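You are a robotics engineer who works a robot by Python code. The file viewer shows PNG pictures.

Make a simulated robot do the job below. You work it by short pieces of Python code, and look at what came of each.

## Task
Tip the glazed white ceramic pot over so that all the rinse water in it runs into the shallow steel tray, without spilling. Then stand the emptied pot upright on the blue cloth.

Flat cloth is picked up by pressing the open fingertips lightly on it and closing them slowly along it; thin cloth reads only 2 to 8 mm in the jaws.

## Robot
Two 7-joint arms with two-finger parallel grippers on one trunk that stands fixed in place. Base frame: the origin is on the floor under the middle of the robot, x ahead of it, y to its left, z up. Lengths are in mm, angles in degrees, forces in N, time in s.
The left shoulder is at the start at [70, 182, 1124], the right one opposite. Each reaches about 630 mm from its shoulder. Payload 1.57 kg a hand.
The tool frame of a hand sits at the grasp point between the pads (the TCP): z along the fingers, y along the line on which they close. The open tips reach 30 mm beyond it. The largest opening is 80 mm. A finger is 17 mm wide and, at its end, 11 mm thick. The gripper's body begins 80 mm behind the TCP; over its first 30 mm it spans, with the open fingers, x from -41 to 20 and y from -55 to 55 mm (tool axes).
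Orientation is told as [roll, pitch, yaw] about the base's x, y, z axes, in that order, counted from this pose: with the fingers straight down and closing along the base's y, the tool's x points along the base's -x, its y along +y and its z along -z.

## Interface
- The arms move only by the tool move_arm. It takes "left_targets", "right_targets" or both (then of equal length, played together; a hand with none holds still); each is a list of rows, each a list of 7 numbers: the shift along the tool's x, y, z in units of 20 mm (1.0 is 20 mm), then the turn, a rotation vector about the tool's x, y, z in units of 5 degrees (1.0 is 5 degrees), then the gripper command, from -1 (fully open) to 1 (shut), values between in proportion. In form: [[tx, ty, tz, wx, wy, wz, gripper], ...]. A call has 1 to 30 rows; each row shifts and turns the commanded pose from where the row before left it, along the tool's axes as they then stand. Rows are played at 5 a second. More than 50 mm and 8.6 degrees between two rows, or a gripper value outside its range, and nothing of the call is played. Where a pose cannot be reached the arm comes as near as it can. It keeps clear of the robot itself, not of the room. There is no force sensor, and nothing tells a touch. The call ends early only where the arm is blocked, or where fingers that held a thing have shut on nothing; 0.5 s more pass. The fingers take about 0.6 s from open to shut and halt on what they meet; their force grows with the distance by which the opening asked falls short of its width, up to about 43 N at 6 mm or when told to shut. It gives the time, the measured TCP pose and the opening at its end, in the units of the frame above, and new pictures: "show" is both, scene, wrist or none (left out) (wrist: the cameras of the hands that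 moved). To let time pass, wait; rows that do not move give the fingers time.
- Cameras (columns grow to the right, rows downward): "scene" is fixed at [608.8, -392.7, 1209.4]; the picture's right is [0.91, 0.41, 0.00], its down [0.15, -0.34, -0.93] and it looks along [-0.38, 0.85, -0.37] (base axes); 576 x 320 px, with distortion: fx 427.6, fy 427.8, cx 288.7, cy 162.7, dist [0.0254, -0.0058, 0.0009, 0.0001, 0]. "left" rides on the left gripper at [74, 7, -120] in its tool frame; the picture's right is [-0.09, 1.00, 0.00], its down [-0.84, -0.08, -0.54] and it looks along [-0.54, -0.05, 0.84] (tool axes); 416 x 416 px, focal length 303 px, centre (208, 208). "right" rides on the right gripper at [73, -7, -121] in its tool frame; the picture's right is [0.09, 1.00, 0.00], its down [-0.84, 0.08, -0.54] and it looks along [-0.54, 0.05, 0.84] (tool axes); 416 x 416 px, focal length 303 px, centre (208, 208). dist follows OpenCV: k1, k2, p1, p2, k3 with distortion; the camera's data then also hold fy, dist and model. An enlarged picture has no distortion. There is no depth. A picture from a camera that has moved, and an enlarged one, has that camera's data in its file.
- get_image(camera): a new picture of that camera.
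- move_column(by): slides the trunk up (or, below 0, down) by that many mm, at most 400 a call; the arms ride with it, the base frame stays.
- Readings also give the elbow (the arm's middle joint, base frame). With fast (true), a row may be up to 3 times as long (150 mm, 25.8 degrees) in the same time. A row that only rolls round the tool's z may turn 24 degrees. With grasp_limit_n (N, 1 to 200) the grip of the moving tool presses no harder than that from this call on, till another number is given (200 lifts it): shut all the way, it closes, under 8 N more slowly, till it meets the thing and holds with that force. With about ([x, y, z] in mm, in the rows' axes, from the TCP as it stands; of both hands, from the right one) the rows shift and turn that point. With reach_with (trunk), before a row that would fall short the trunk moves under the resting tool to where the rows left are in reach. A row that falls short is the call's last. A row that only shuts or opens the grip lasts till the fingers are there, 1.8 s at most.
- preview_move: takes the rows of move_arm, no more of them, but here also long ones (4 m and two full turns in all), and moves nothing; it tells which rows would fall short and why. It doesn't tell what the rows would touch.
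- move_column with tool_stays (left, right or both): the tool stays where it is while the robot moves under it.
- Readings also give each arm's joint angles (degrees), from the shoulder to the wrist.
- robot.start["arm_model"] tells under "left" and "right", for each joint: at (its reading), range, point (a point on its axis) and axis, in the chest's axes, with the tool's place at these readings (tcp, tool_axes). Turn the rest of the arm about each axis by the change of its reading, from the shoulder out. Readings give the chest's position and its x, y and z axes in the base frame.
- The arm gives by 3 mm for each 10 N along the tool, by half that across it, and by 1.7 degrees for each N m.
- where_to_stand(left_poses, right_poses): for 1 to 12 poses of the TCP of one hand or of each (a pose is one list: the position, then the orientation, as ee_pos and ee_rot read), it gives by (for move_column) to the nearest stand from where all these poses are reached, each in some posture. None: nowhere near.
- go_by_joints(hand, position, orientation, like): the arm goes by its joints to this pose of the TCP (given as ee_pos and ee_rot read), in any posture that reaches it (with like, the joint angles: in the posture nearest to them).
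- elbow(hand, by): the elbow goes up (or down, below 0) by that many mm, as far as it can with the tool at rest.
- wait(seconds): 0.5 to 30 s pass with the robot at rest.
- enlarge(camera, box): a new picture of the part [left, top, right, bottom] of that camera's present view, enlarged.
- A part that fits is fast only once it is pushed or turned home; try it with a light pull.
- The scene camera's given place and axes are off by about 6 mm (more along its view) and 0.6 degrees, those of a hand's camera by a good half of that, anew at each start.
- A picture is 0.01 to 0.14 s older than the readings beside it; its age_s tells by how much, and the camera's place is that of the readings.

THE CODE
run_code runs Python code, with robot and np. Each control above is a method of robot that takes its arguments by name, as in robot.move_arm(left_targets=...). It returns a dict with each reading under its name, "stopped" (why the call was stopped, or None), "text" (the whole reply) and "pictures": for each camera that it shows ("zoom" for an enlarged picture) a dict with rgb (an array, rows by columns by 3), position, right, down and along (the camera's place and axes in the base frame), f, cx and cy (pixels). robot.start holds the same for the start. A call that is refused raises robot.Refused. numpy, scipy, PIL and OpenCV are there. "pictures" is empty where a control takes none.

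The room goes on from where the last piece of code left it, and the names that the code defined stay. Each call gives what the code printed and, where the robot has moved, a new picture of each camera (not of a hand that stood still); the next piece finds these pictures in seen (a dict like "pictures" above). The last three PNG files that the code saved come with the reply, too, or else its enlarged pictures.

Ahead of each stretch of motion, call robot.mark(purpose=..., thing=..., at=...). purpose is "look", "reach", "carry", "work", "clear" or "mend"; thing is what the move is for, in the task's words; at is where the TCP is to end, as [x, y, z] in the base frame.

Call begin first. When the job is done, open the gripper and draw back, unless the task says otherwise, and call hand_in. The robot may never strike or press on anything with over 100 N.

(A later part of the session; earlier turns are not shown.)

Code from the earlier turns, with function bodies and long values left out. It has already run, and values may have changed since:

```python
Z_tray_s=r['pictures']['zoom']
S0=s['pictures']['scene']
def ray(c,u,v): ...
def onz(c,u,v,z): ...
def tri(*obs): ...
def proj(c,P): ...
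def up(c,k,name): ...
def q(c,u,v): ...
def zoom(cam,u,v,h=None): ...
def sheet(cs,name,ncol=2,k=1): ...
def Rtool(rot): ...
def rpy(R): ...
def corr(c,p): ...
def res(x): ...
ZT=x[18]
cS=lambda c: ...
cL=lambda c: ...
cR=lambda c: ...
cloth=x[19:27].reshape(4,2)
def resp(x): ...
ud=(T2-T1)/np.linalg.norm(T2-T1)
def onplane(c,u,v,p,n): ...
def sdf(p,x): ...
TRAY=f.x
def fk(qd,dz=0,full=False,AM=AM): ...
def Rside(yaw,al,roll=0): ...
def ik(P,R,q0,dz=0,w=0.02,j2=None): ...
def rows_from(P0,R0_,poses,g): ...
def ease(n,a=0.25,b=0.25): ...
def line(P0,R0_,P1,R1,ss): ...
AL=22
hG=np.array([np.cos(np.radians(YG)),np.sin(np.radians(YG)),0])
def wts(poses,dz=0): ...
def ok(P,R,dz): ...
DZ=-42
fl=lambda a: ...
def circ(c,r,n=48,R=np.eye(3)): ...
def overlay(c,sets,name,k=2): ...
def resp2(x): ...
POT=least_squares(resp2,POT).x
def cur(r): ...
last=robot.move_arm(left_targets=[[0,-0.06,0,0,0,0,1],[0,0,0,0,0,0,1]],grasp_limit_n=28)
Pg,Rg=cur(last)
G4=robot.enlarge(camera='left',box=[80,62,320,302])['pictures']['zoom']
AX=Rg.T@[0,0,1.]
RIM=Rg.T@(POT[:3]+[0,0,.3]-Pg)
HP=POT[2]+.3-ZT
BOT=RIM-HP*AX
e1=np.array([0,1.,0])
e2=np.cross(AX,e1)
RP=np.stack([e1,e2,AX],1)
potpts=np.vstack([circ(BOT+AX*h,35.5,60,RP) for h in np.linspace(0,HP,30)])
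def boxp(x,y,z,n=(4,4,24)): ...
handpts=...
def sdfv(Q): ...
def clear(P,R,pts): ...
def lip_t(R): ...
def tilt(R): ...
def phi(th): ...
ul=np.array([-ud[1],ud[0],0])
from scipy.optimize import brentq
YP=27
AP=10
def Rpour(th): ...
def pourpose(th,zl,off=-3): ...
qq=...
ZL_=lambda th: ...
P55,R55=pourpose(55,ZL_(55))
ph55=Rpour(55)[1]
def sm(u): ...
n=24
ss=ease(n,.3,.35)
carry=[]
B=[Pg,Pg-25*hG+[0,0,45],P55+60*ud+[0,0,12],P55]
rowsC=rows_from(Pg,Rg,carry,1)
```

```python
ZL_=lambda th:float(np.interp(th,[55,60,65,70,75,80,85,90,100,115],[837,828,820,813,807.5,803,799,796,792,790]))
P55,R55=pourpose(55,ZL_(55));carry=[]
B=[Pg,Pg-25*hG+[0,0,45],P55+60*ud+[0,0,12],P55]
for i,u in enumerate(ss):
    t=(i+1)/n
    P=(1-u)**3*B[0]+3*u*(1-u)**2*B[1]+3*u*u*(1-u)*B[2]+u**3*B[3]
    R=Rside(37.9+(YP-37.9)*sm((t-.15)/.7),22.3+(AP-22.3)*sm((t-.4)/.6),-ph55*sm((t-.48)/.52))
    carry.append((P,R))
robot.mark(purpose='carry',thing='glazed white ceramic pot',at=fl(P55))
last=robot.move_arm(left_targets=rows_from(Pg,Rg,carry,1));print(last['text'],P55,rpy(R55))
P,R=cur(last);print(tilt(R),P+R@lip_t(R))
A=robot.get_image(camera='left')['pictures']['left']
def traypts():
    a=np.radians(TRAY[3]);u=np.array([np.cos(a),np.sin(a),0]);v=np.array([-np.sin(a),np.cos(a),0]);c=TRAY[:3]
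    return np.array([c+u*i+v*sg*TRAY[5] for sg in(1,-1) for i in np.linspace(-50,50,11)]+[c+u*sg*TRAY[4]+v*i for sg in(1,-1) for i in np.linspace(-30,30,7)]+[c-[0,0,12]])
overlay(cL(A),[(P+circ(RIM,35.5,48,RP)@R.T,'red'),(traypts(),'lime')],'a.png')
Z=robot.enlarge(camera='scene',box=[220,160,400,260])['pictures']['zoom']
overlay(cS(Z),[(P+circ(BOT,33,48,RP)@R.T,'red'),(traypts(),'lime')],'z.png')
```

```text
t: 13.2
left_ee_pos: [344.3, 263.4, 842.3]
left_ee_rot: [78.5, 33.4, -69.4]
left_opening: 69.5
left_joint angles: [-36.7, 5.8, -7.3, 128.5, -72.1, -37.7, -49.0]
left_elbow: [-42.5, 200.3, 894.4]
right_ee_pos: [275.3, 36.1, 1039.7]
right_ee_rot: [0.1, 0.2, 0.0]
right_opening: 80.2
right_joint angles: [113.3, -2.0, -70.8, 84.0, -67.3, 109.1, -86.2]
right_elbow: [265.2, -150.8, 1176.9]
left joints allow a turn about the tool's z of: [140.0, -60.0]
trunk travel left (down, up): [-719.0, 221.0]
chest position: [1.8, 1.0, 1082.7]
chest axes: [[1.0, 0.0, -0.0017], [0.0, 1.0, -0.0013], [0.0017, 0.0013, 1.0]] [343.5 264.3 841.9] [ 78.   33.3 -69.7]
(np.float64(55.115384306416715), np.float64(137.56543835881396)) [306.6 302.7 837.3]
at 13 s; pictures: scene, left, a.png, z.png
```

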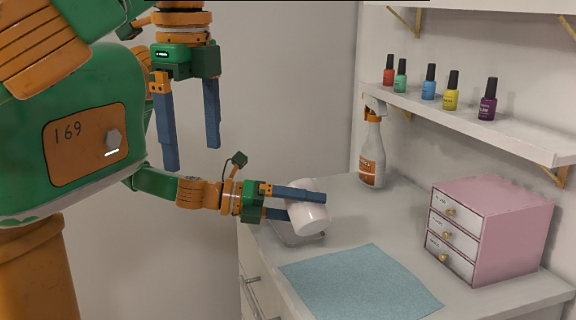

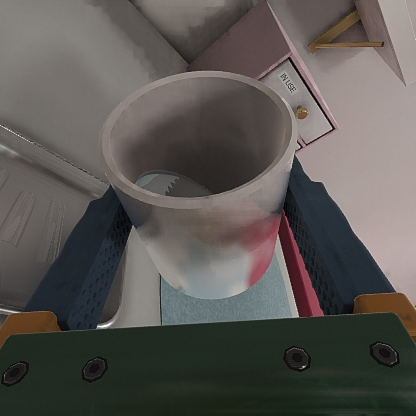

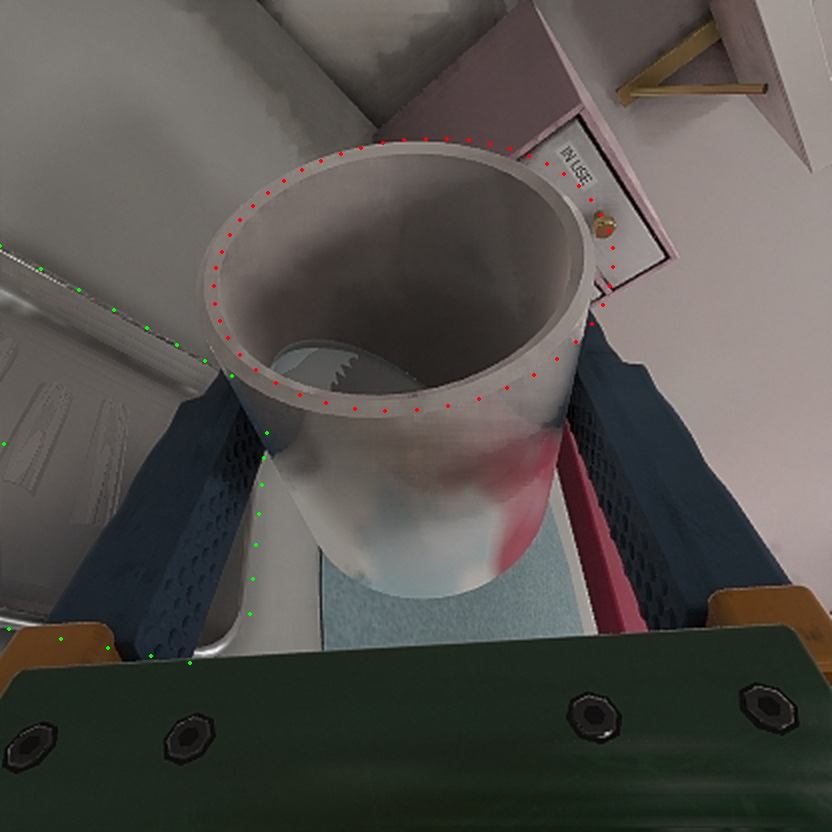

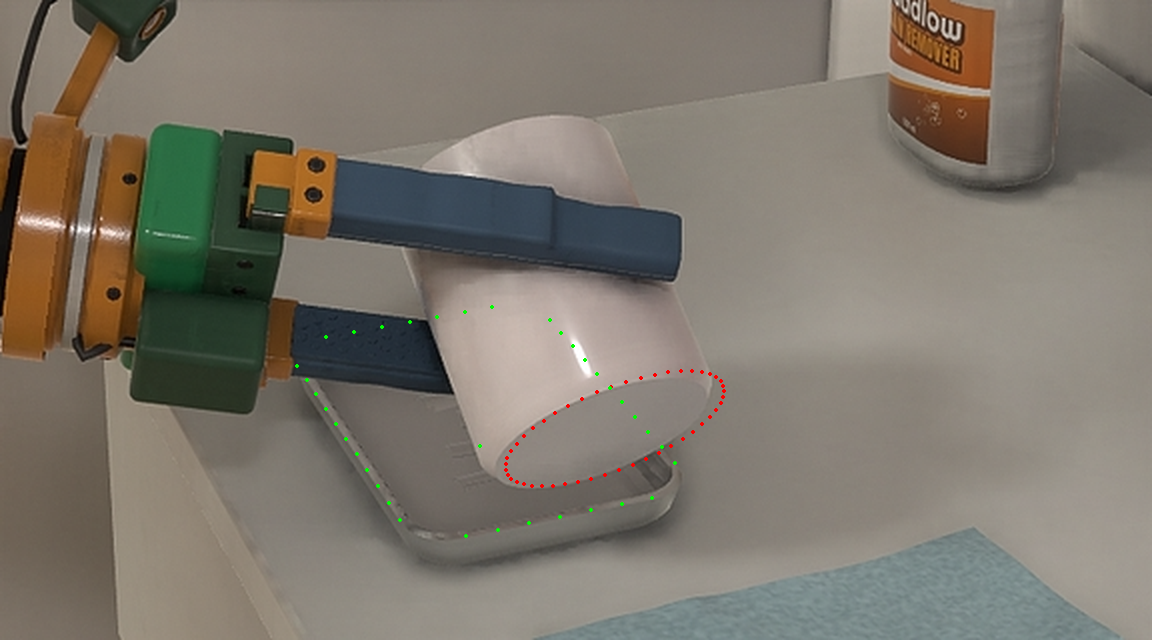

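```python
steps=[1.5,3,3.2,2.8,2.2]+[1.5]*16+[2.2,3.2,4.2,4.6,4.4,3.2,1.5]
ths=55+np.cumsum(steps);print(ths)
pour=[]
for t in ths:
    P,R=pourpose(t,ZL_(t));pour.append((P+2*ud*sm((t-55)/12),R))
rows=rows_from(P55,R55,pour,1)
pv=robot.preview_move(left_targets=rows);print(pv['text'])
if pv['text'].startswith('every row'):
    robot.mark(purpose='work',thing='pour the rinse water from the pot into the shallow steel tray',at=fl(pour[-1][0]))
    last=robot.move_arm(left_targets=rows);print(last['text'])
    if not last['stopped']:
        last=robot.wait(seconds=1.5)
    P,R=cur(last);print(tilt(R),P+R@lip_t(R))
    A=robot.get_image(camera='left')['pictures']['left'];sheet([A],'a.png',1,2)
    Z=robot.enlarge(camera='scene',box=[220,160,400,260])['pictures']['zoom'];sheet([Z],'z.png',1,2)
    Z=robot.enlarge(camera='right',box=[296,70,416,190])['pictures']['zoom'];sheet([Z],'zr.png',1,2)
```

```text
[ 56.5  59.5  62.7  65.5  67.7  69.2  70.7  72.2  73.7  75.2  76.7  78.2  79.7  81.2  82.7  84.2  85.7  87.2  88.7  90.2  91.7  93.9  97.1 101.3 105.9 110.3
 113.5 115. ]
every row is in reach
t: 19.9
left_ee_pos: [324.9, 291.1, 840.8]
left_ee_rot: [78.2, -31.8, -56.6]
left_opening: 69.5
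left_joint angles: [-42.1, -4.7, 6.7, 130.6, -64.7, -20.5, 10.0]
left_elbow: [-57.3, 167.7, 904.1]
right_ee_pos: [275.2, 36.1, 1039.8]
right_ee_rot: [0.1, 0.2, 0.0]
right_opening: 80.2
right_joint angles: [113.4, -2.0, -70.8, 83.9, -67.3, 109.2, -86.2]
right_elbow: [265.2, -150.8, 1176.9]
left joints allow a turn about the tool's z of: [210.0, -10.0]
trunk travel left (down, up): [-719.0, 221.0]
chest position: [1.5, 1.0, 1082.2]
chest axes: [[1.0, 0.0, -0.0015], [0.0, 1.0, -0.0012], [0.0015, 0.0012, 1.0]]
(np.float64(115.15256834293251), np.float64(147.53597422867512)) [307.6 305.3 789.3]
at 21 s; pictures: scene, left, a.png, z.png, zr.png
```

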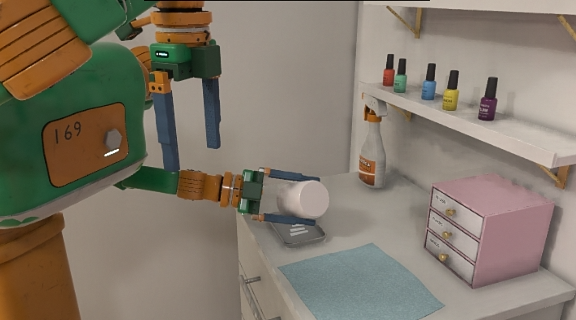

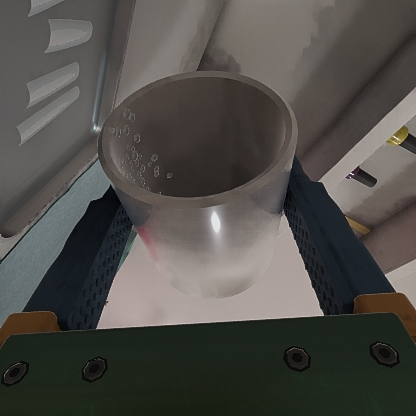

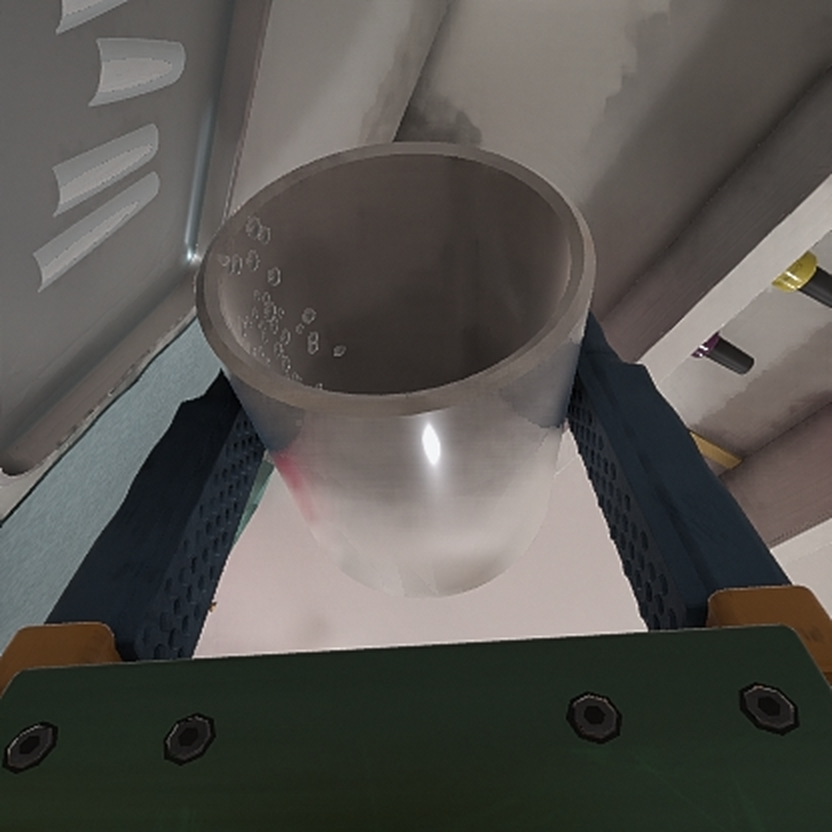

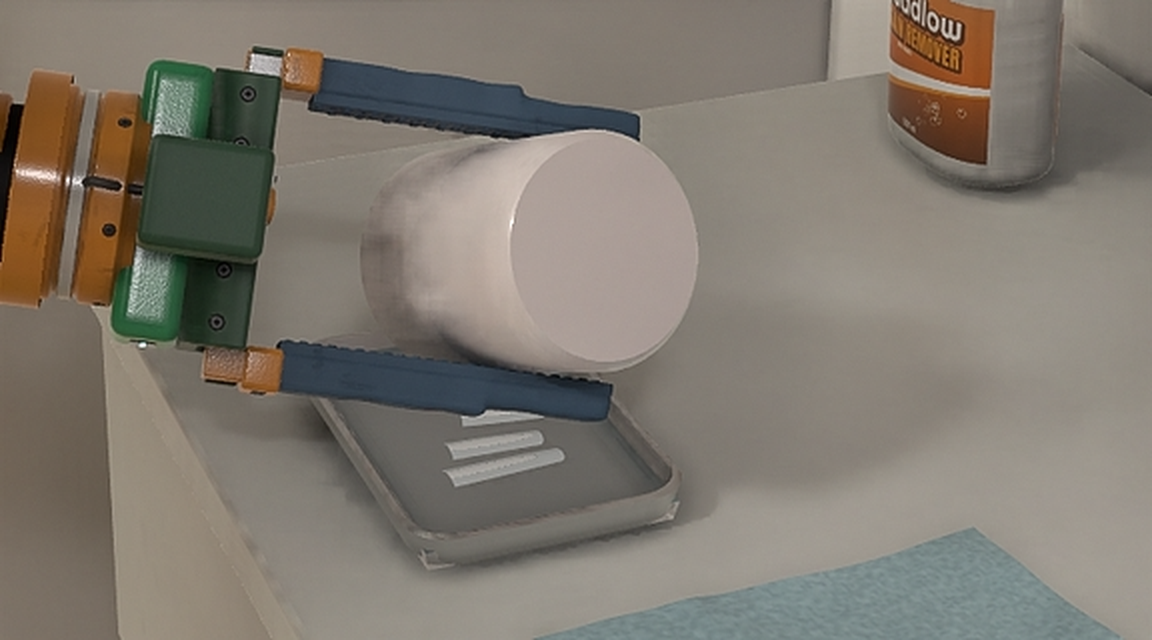

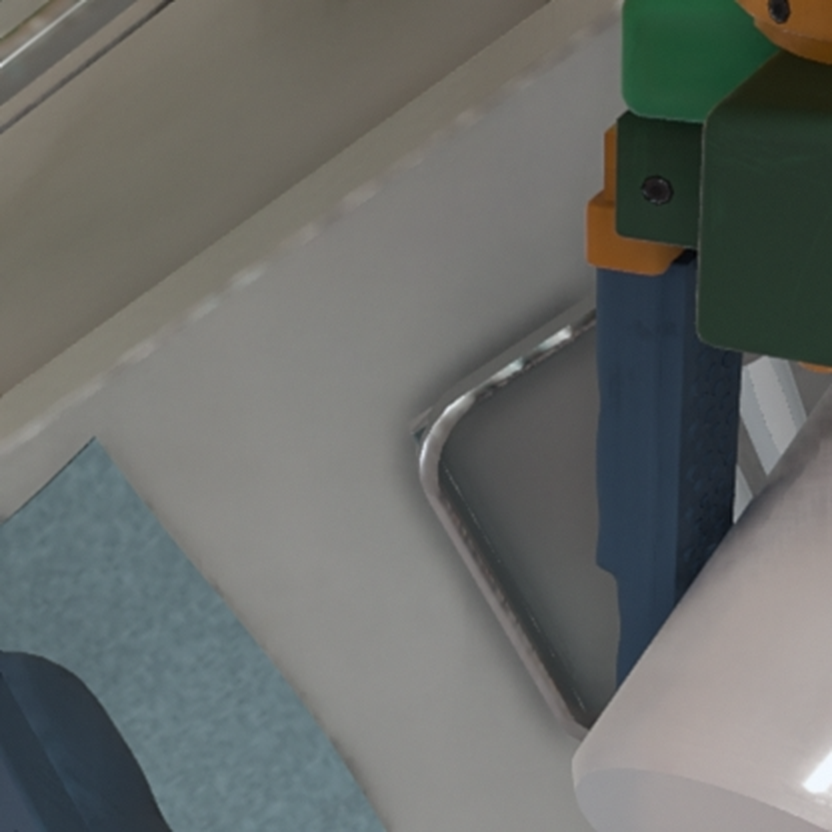

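```python
D1=robot.enlarge(camera='left',box=[60,85,190,215])['pictures']['zoom']
last=robot.wait(seconds=1.5)
D2=robot.enlarge(camera='left',box=[60,85,190,215])['pictures']['zoom']
D3=robot.enlarge(camera='left',box=[80,62,320,302])['pictures']['zoom']
sheet([D1,D2,G4,D3],'d.png')
Pe,Re=pour[-1];phE=Rpour(115)[1]
YC=8;RC=Rside(YC,22.3);CC=cloth.mean(0)
PC=np.r_[CC,ZT+1.5]-RC@BOT;print(PC,tilt(RC))
PH=PC+[0,0,9]
n=28;back=[]
for i in range(n):
    t=(i+1)/n
    ro=np.interp(i+1,np.arange(23),np.r_[0,ease(22,.2,.3)])
    u=sm((t-.22)/.70)
    R=Rside(YP+(YC-YP)*u,AP+(22.3-AP)*u,-phE*(1-ro))
    P=Pe+(PH-Pe)*u;P[2]=Pe[2]+6*sm(t/.3)+(PH[2]-Pe[2]-6)*sm((t-.6)/.4)
    P=P-ul*18*sm(t/.3)*(1-u)
    back.append((P,R));print(i,P,round(tilt(R)[0]),round(clear(P,R,potpts)),round(clear(P,R,handpts)),P+R@[100,7,-125])
rowsB=rows_from(Pe,Re,back,1);print(np.linalg.norm(np.array(rowsB)[:,3:6],axis=1).max()*5)
print(robot.preview_move(left_targets=rowsB)['text'])
```

```text
[463.2 184.3 804.5] (np.float64(0.037945611812576156), np.float64(97.95373951237494))
0 [324.8 290.  841.3] 114 23 24 [167.6 310.  817.9]
1 [326.1 288.7 841.9] 111 25 24 [168.6 311.4 824. ]
2 [328.  286.8 842.8] 106 28 24 [170.3 313.1 833.3]
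3 [330.2 284.6 843.9] 101 33 23 [172.8 314.4 845.1]
4 [332.5 282.3 844.9] 95 38 23 [176.  314.7 857.7]
5 [334.5 280.3 845.9] 88 37 23 [179.7 313.9 870.4]
6 [336.7 278.2 846.6] 82 35 27 [184.4 312.1 882.9]
7 [340.1 275.5 847.1] 76 32 27 [191.  309.2 895.2]
8 [344.2 272.4 847.1] 70 30 27 [199.3 305.4 907.1]
9 [349.6 268.4 847.1] 63 30 27 [209.8 299.9 918.7]
10 [356.3 263.4 847.1] 57 31 25 [222.3 292.9 929.8]
11 [363.9 257.8 847.1] 50 33 27 [236.3 284.2 940.3]
12 [372.4 251.5 847.1] 44 32 30 [251.6 274.1 949.9]
13 [381.4 244.8 847.1] 37 32 37 [267.6 262.6 958.5]
14 [390.9 237.9 847.1] 30 33 41 [284.  249.9 965.9]
15 [400.5 230.7 847.1] 24 34 47 [300.4 236.1 972.1]
16 [410.1 223.6 847.1] 18 36 45 [316.1 221.8 976.8]
17 [419.5 216.6 846. ] 12 37 50 [330.7 208.  979.1]
18 [428.5 210.  843.7] 7 37 53 [343.8 195.4 978.9]
19 [436.9 203.8 840.4] 4 35 56 [355.2 185.  977. ]
20 [444.5 198.2 836.5] 2 32 58 [364.9 177.3 974. ]
21 [451.  193.3 832.1] 1 28 54 [372.8 172.7 970.4]
22 [456.4 189.4 827.6] 1 24 50 [379.1 170.  966.7]
23 [460.3 186.4 823.3] 0 20 45 [383.8 168.  962.9]
24 [462.6 184.7 819.4] 0 16 41 [386.5 166.9 959.3]
25 [463.2 184.3 816.3] 0 13 38 [387.2 166.6 956.3]
26 [463.2 184.3 814.3] 0 11 36 [387.2 166.6 954.2]
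27 [463.2 184.3 813.5] 0 10 35 [387.2 166.6 953.5]
7.373519365976186
every row is in reach
at 23 s; pictures: scene, d.png
```

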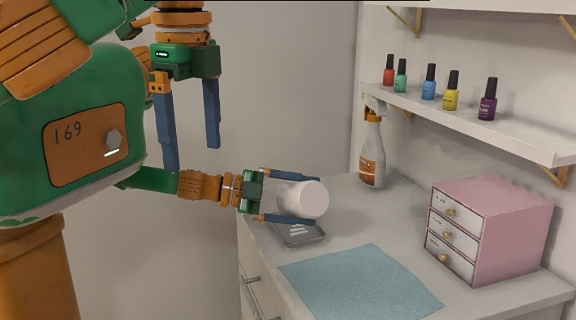

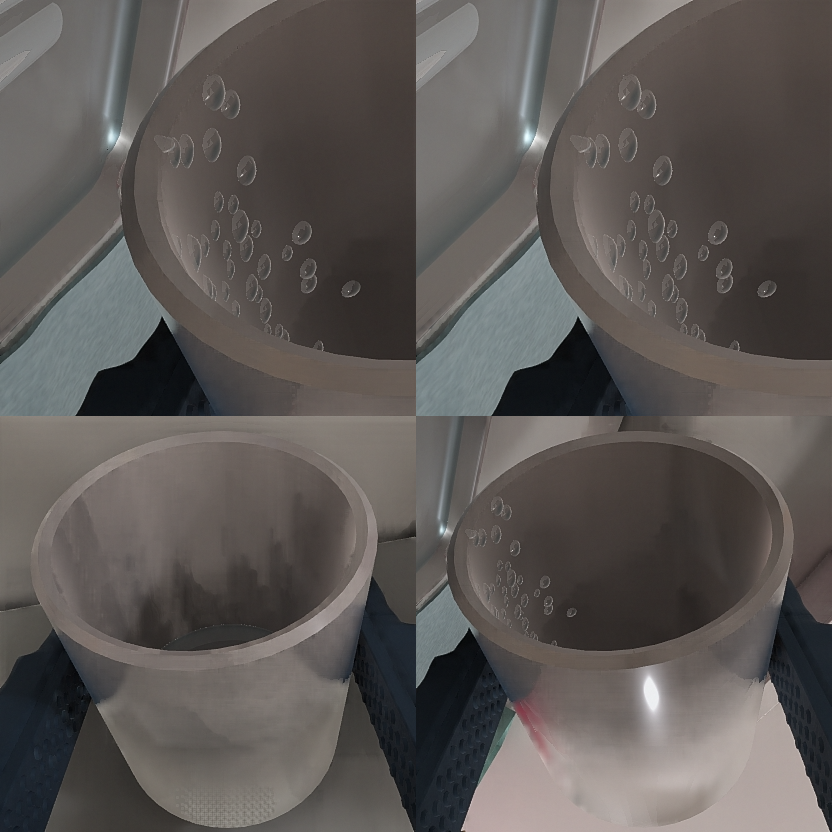

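```python
PC[2]=804.0
n=30;back=[]
for i in range(n):
    k=i+1
    ro=np.interp(k,np.arange(22),np.r_[0,ease(21,.2,.3)])
    u=sm((k-6)/18)
    R=Rside(YP+(YC-YP)*u,AP+(22.3-AP)*u,-phE*(1-ro))
    P=Pe+(PC-Pe)*u
    w=np.clip((k-15)/15,0,1);w=1-(1-w)**3*(1+3*w)
    P[2]=Pe[2]+6*sm(k/8)+(PC[2]-Pe[2]-6)*w
    P=P-ul*18*sm(k/8)*(1-u)
    back.append((P,R))
print([(round(tilt(R)[0]),round(clear(P,R,potpts),1),round(np.linalg.norm((P-PC)[:2]))) for P,R in back[14:]])
rowsB=rows_from(Pe,Re,back,1);mx=np.linalg.norm(np.array(rowsB)[:,3:6],axis=1).max()*5;print(mx)
pv=robot.preview_move(left_targets=rowsB);print(pv['text'])
if pv['text'].startswith('every row') and mx<8.55:
    robot.mark(purpose='carry',thing='emptied pot onto the blue cloth',at=fl(PC))
    last=robot.move_arm(left_targets=rowsB);print(last['text'],PC)
    P,R=cur(last);print(tilt(R),P+R@BOT)
    Z=robot.enlarge(camera='scene',box=[280,215,460,315])['pictures']['zoom'];sheet([Z],'z.png',1,2)
    D3=robot.enlarge(camera='left',box=[80,62,320,302])['pictures']['zoom'];sheet([G4,D3],'d.png')
```

```text
[(26, np.float64(33.4), 78), (19, np.float64(34.2), 65), (13, np.float64(33.7), 53), (8, np.float64(32.1), 41), (4, np.float64(29.4), 30), (2, np.float64(25.6), 20), (1, np.float64(21.0), 12), (0, np.float64(16.5), 5), (0, np.float64(12.3), 1), (0, np.float64(8.7), 0), (0, np.float64(5.8), 0), (0, np.float64(3.6), 0), (0, np.float64(2.2), 0), (0, np.float64(1.4), 0), (0, np.float64(1.0), 0), (0, np.float64(1.0), 0)]
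7.755120759402151
every row is in reach
t: 28.9
left_ee_pos: [463.9, 183.6, 804.4]
left_ee_rot: [-0.3, 68.0, -172.1]
left_opening: 69.5
left_joint angles: [4.8, 28.5, -34.5, 108.7, -31.6, -53.3, -115.0]
left_elbow: [104.8, 277.6, 885.6]
right_ee_pos: [275.3, 36.0, 1039.8]
right_ee_rot: [0.1, 0.2, 0.0]
right_opening: 80.2
right_joint angles: [113.5, -2.0, -70.7, 84.1, -67.2, 109.2, -86.0]
right_elbow: [265.2, -150.8, 1176.9]
left joints allow a turn about the tool's z of: [130.0, -120.0]
trunk travel left (down, up): [-719.0, 221.0]
chest position: [2.8, 1.2, 1081.4]
chest axes: [[1.0, 0.0, -0.0025], [0.0, 1.0, -0.0012], [0.0025, 0.0012, 1.0]] [463.2 184.3 804. ]
(np.float64(0.3093313630981275), np.float64(-157.89805527980627)) [467.7 184.2 759.9]
at 29 s; pictures: scene, left, z.png, d.png
```

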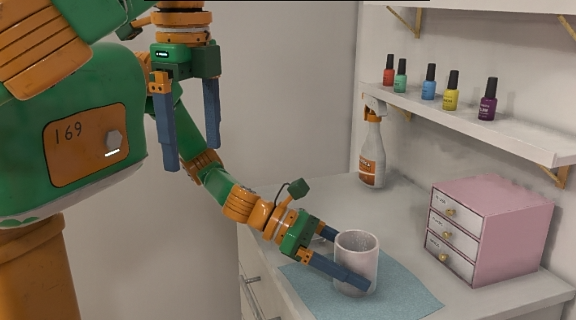

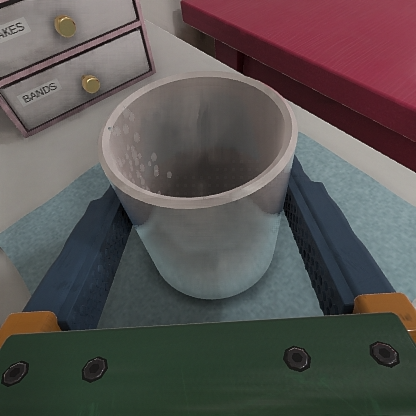

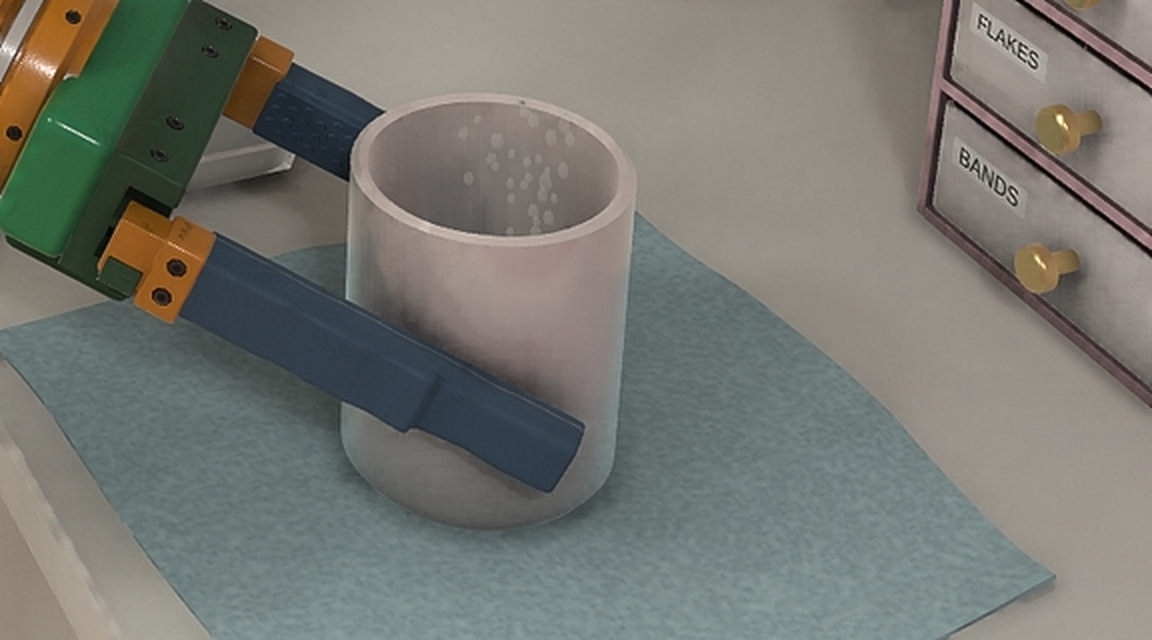

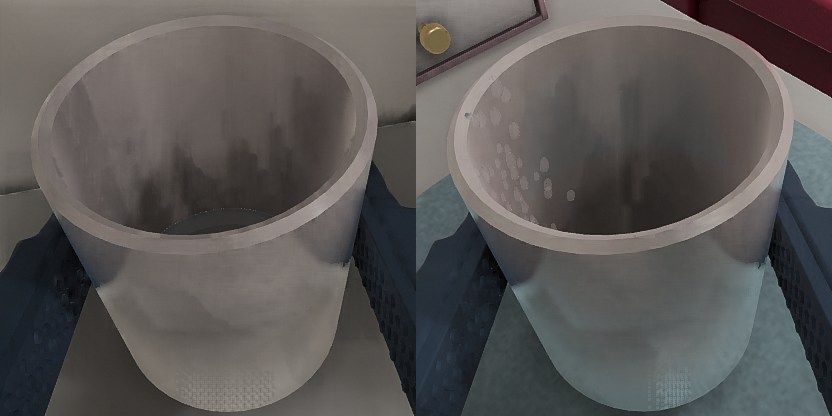

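```python
hC=np.array([np.cos(np.radians(YC)),np.sin(np.radians(YC)),0])
PB=PC-105*hC+[0,0,30]
poses=[(PC,RC)]+line(PC,RC,PB,RC,ease(8,.4,.35))
rows=rows_from(PC,RC,poses,-1);rows[0]=[0,0,0,0,0,0,-1]
pv=robot.preview_move(left_targets=rows);print(pv['text'])
if pv['text'].startswith('every row'):
    robot.mark(purpose='clear',thing='emptied pot on the blue cloth',at=fl(PB))
    last=robot.move_arm(left_targets=rows);print(last['text'])
    Z=robot.enlarge(camera='scene',box=[220,140,544,320])['pictures']['zoom'];sheet([Z],'z.png',1,2)
    Z=robot.enlarge(camera='right',box=[196,70,416,290])['pictures']['zoom'];sheet([Z],'zr.png',1,2)
```

```text
every row is in reach
t: 31.3
left_ee_pos: [359.4, 170.5, 834.0]
left_ee_rot: [0.0, 67.9, -172.0]
left_opening: 79.8
left_joint angles: [-17.2, 34.2, -37.4, 136.5, -45.1, -65.7, -113.9]
left_elbow: [31.7, 292.8, 896.4]
right_ee_pos: [275.2, 36.0, 1039.8]
right_ee_rot: [0.1, 0.2, 0.0]
right_opening: 80.2
right_joint angles: [113.4, -2.0, -70.8, 83.9, -67.3, 109.2, -86.2]
right_elbow: [265.2, -150.8, 1176.9]
left joints allow a turn about the tool's z of: [130.0, -140.0]
trunk travel left (down, up): [-719.0, 221.0]
chest position: [1.1, 0.2, 1081.4]
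chest axes: [[1.0, 0.0, -0.0016], [0.0, 1.0, -0.0011], [0.0016, 0.0011, 1.0]]
at 31 s; pictures: scene, left, z.png, zr.png
```

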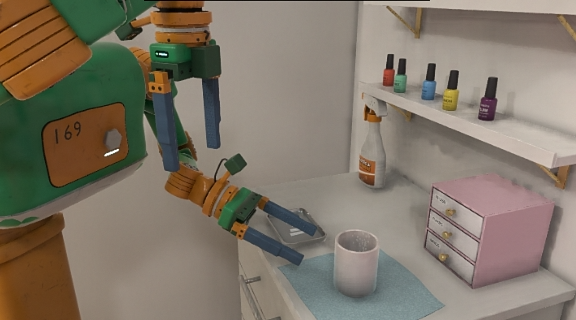

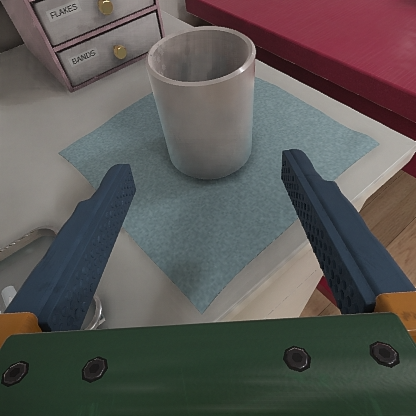

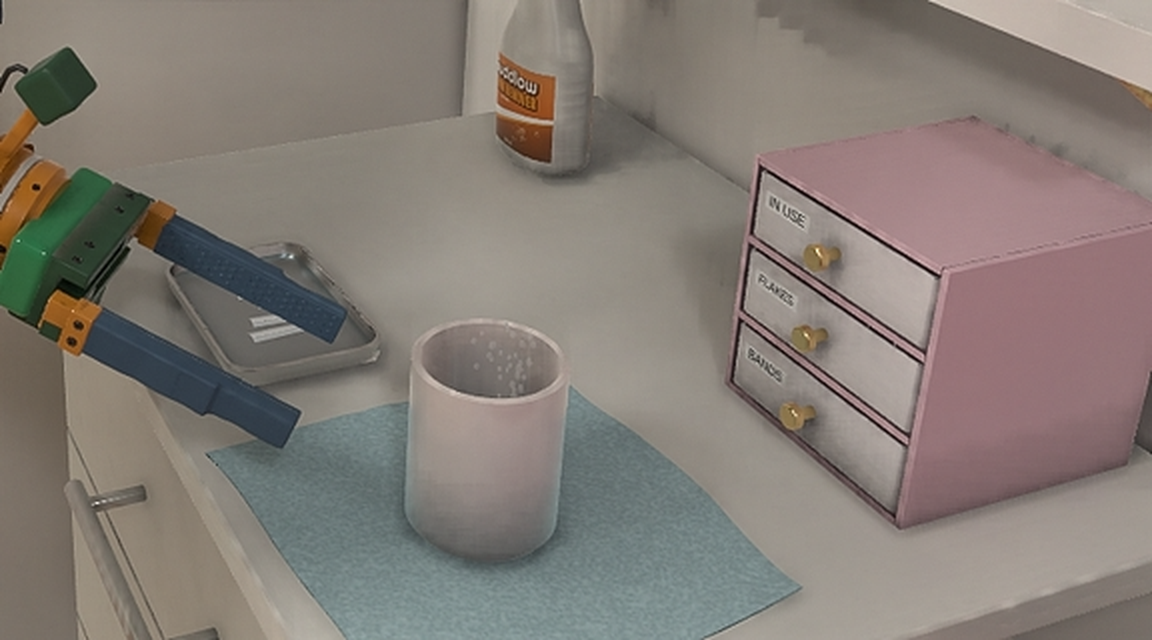

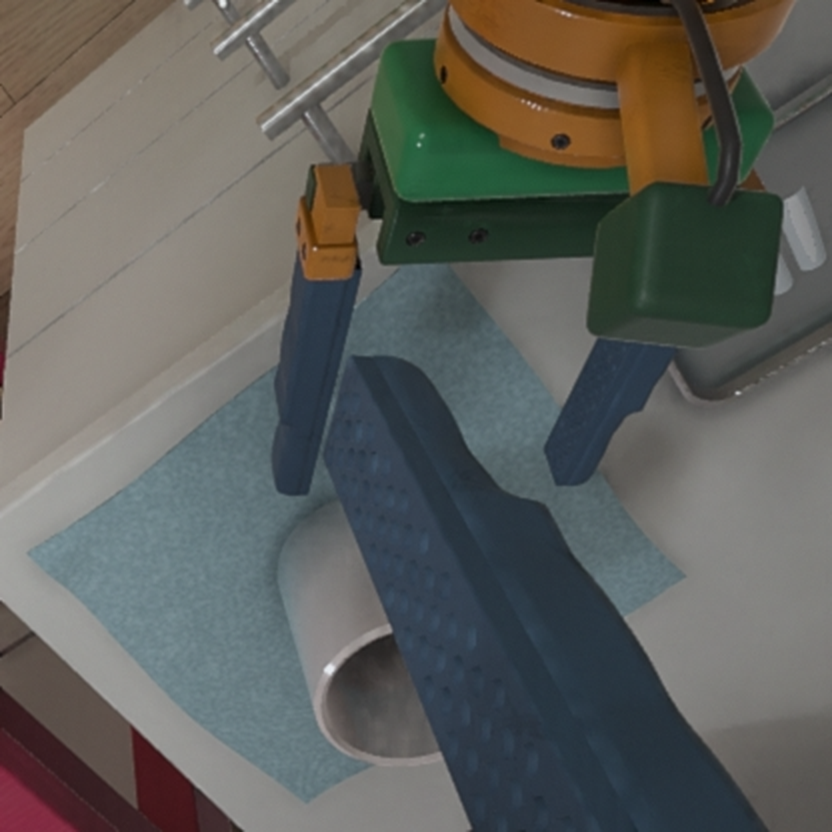

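```python
Z=robot.enlarge(camera='scene',box=[250,185,350,265])['pictures']['zoom']
S1=robot.get_image(camera='scene')['pictures']['scene']
sheet([Z_tray_s,Z,S0,S1],'cmp.png')
```

```text
at 31 s; pictures: cmp.png
```

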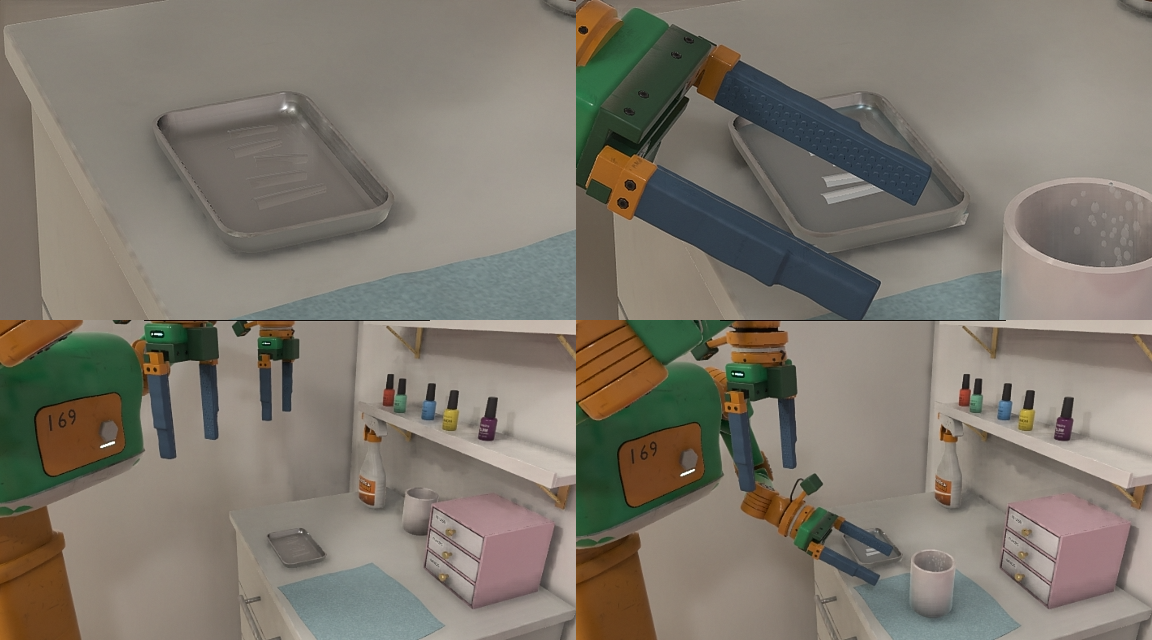

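Request:
hand_in()

```text
Handed in.
```

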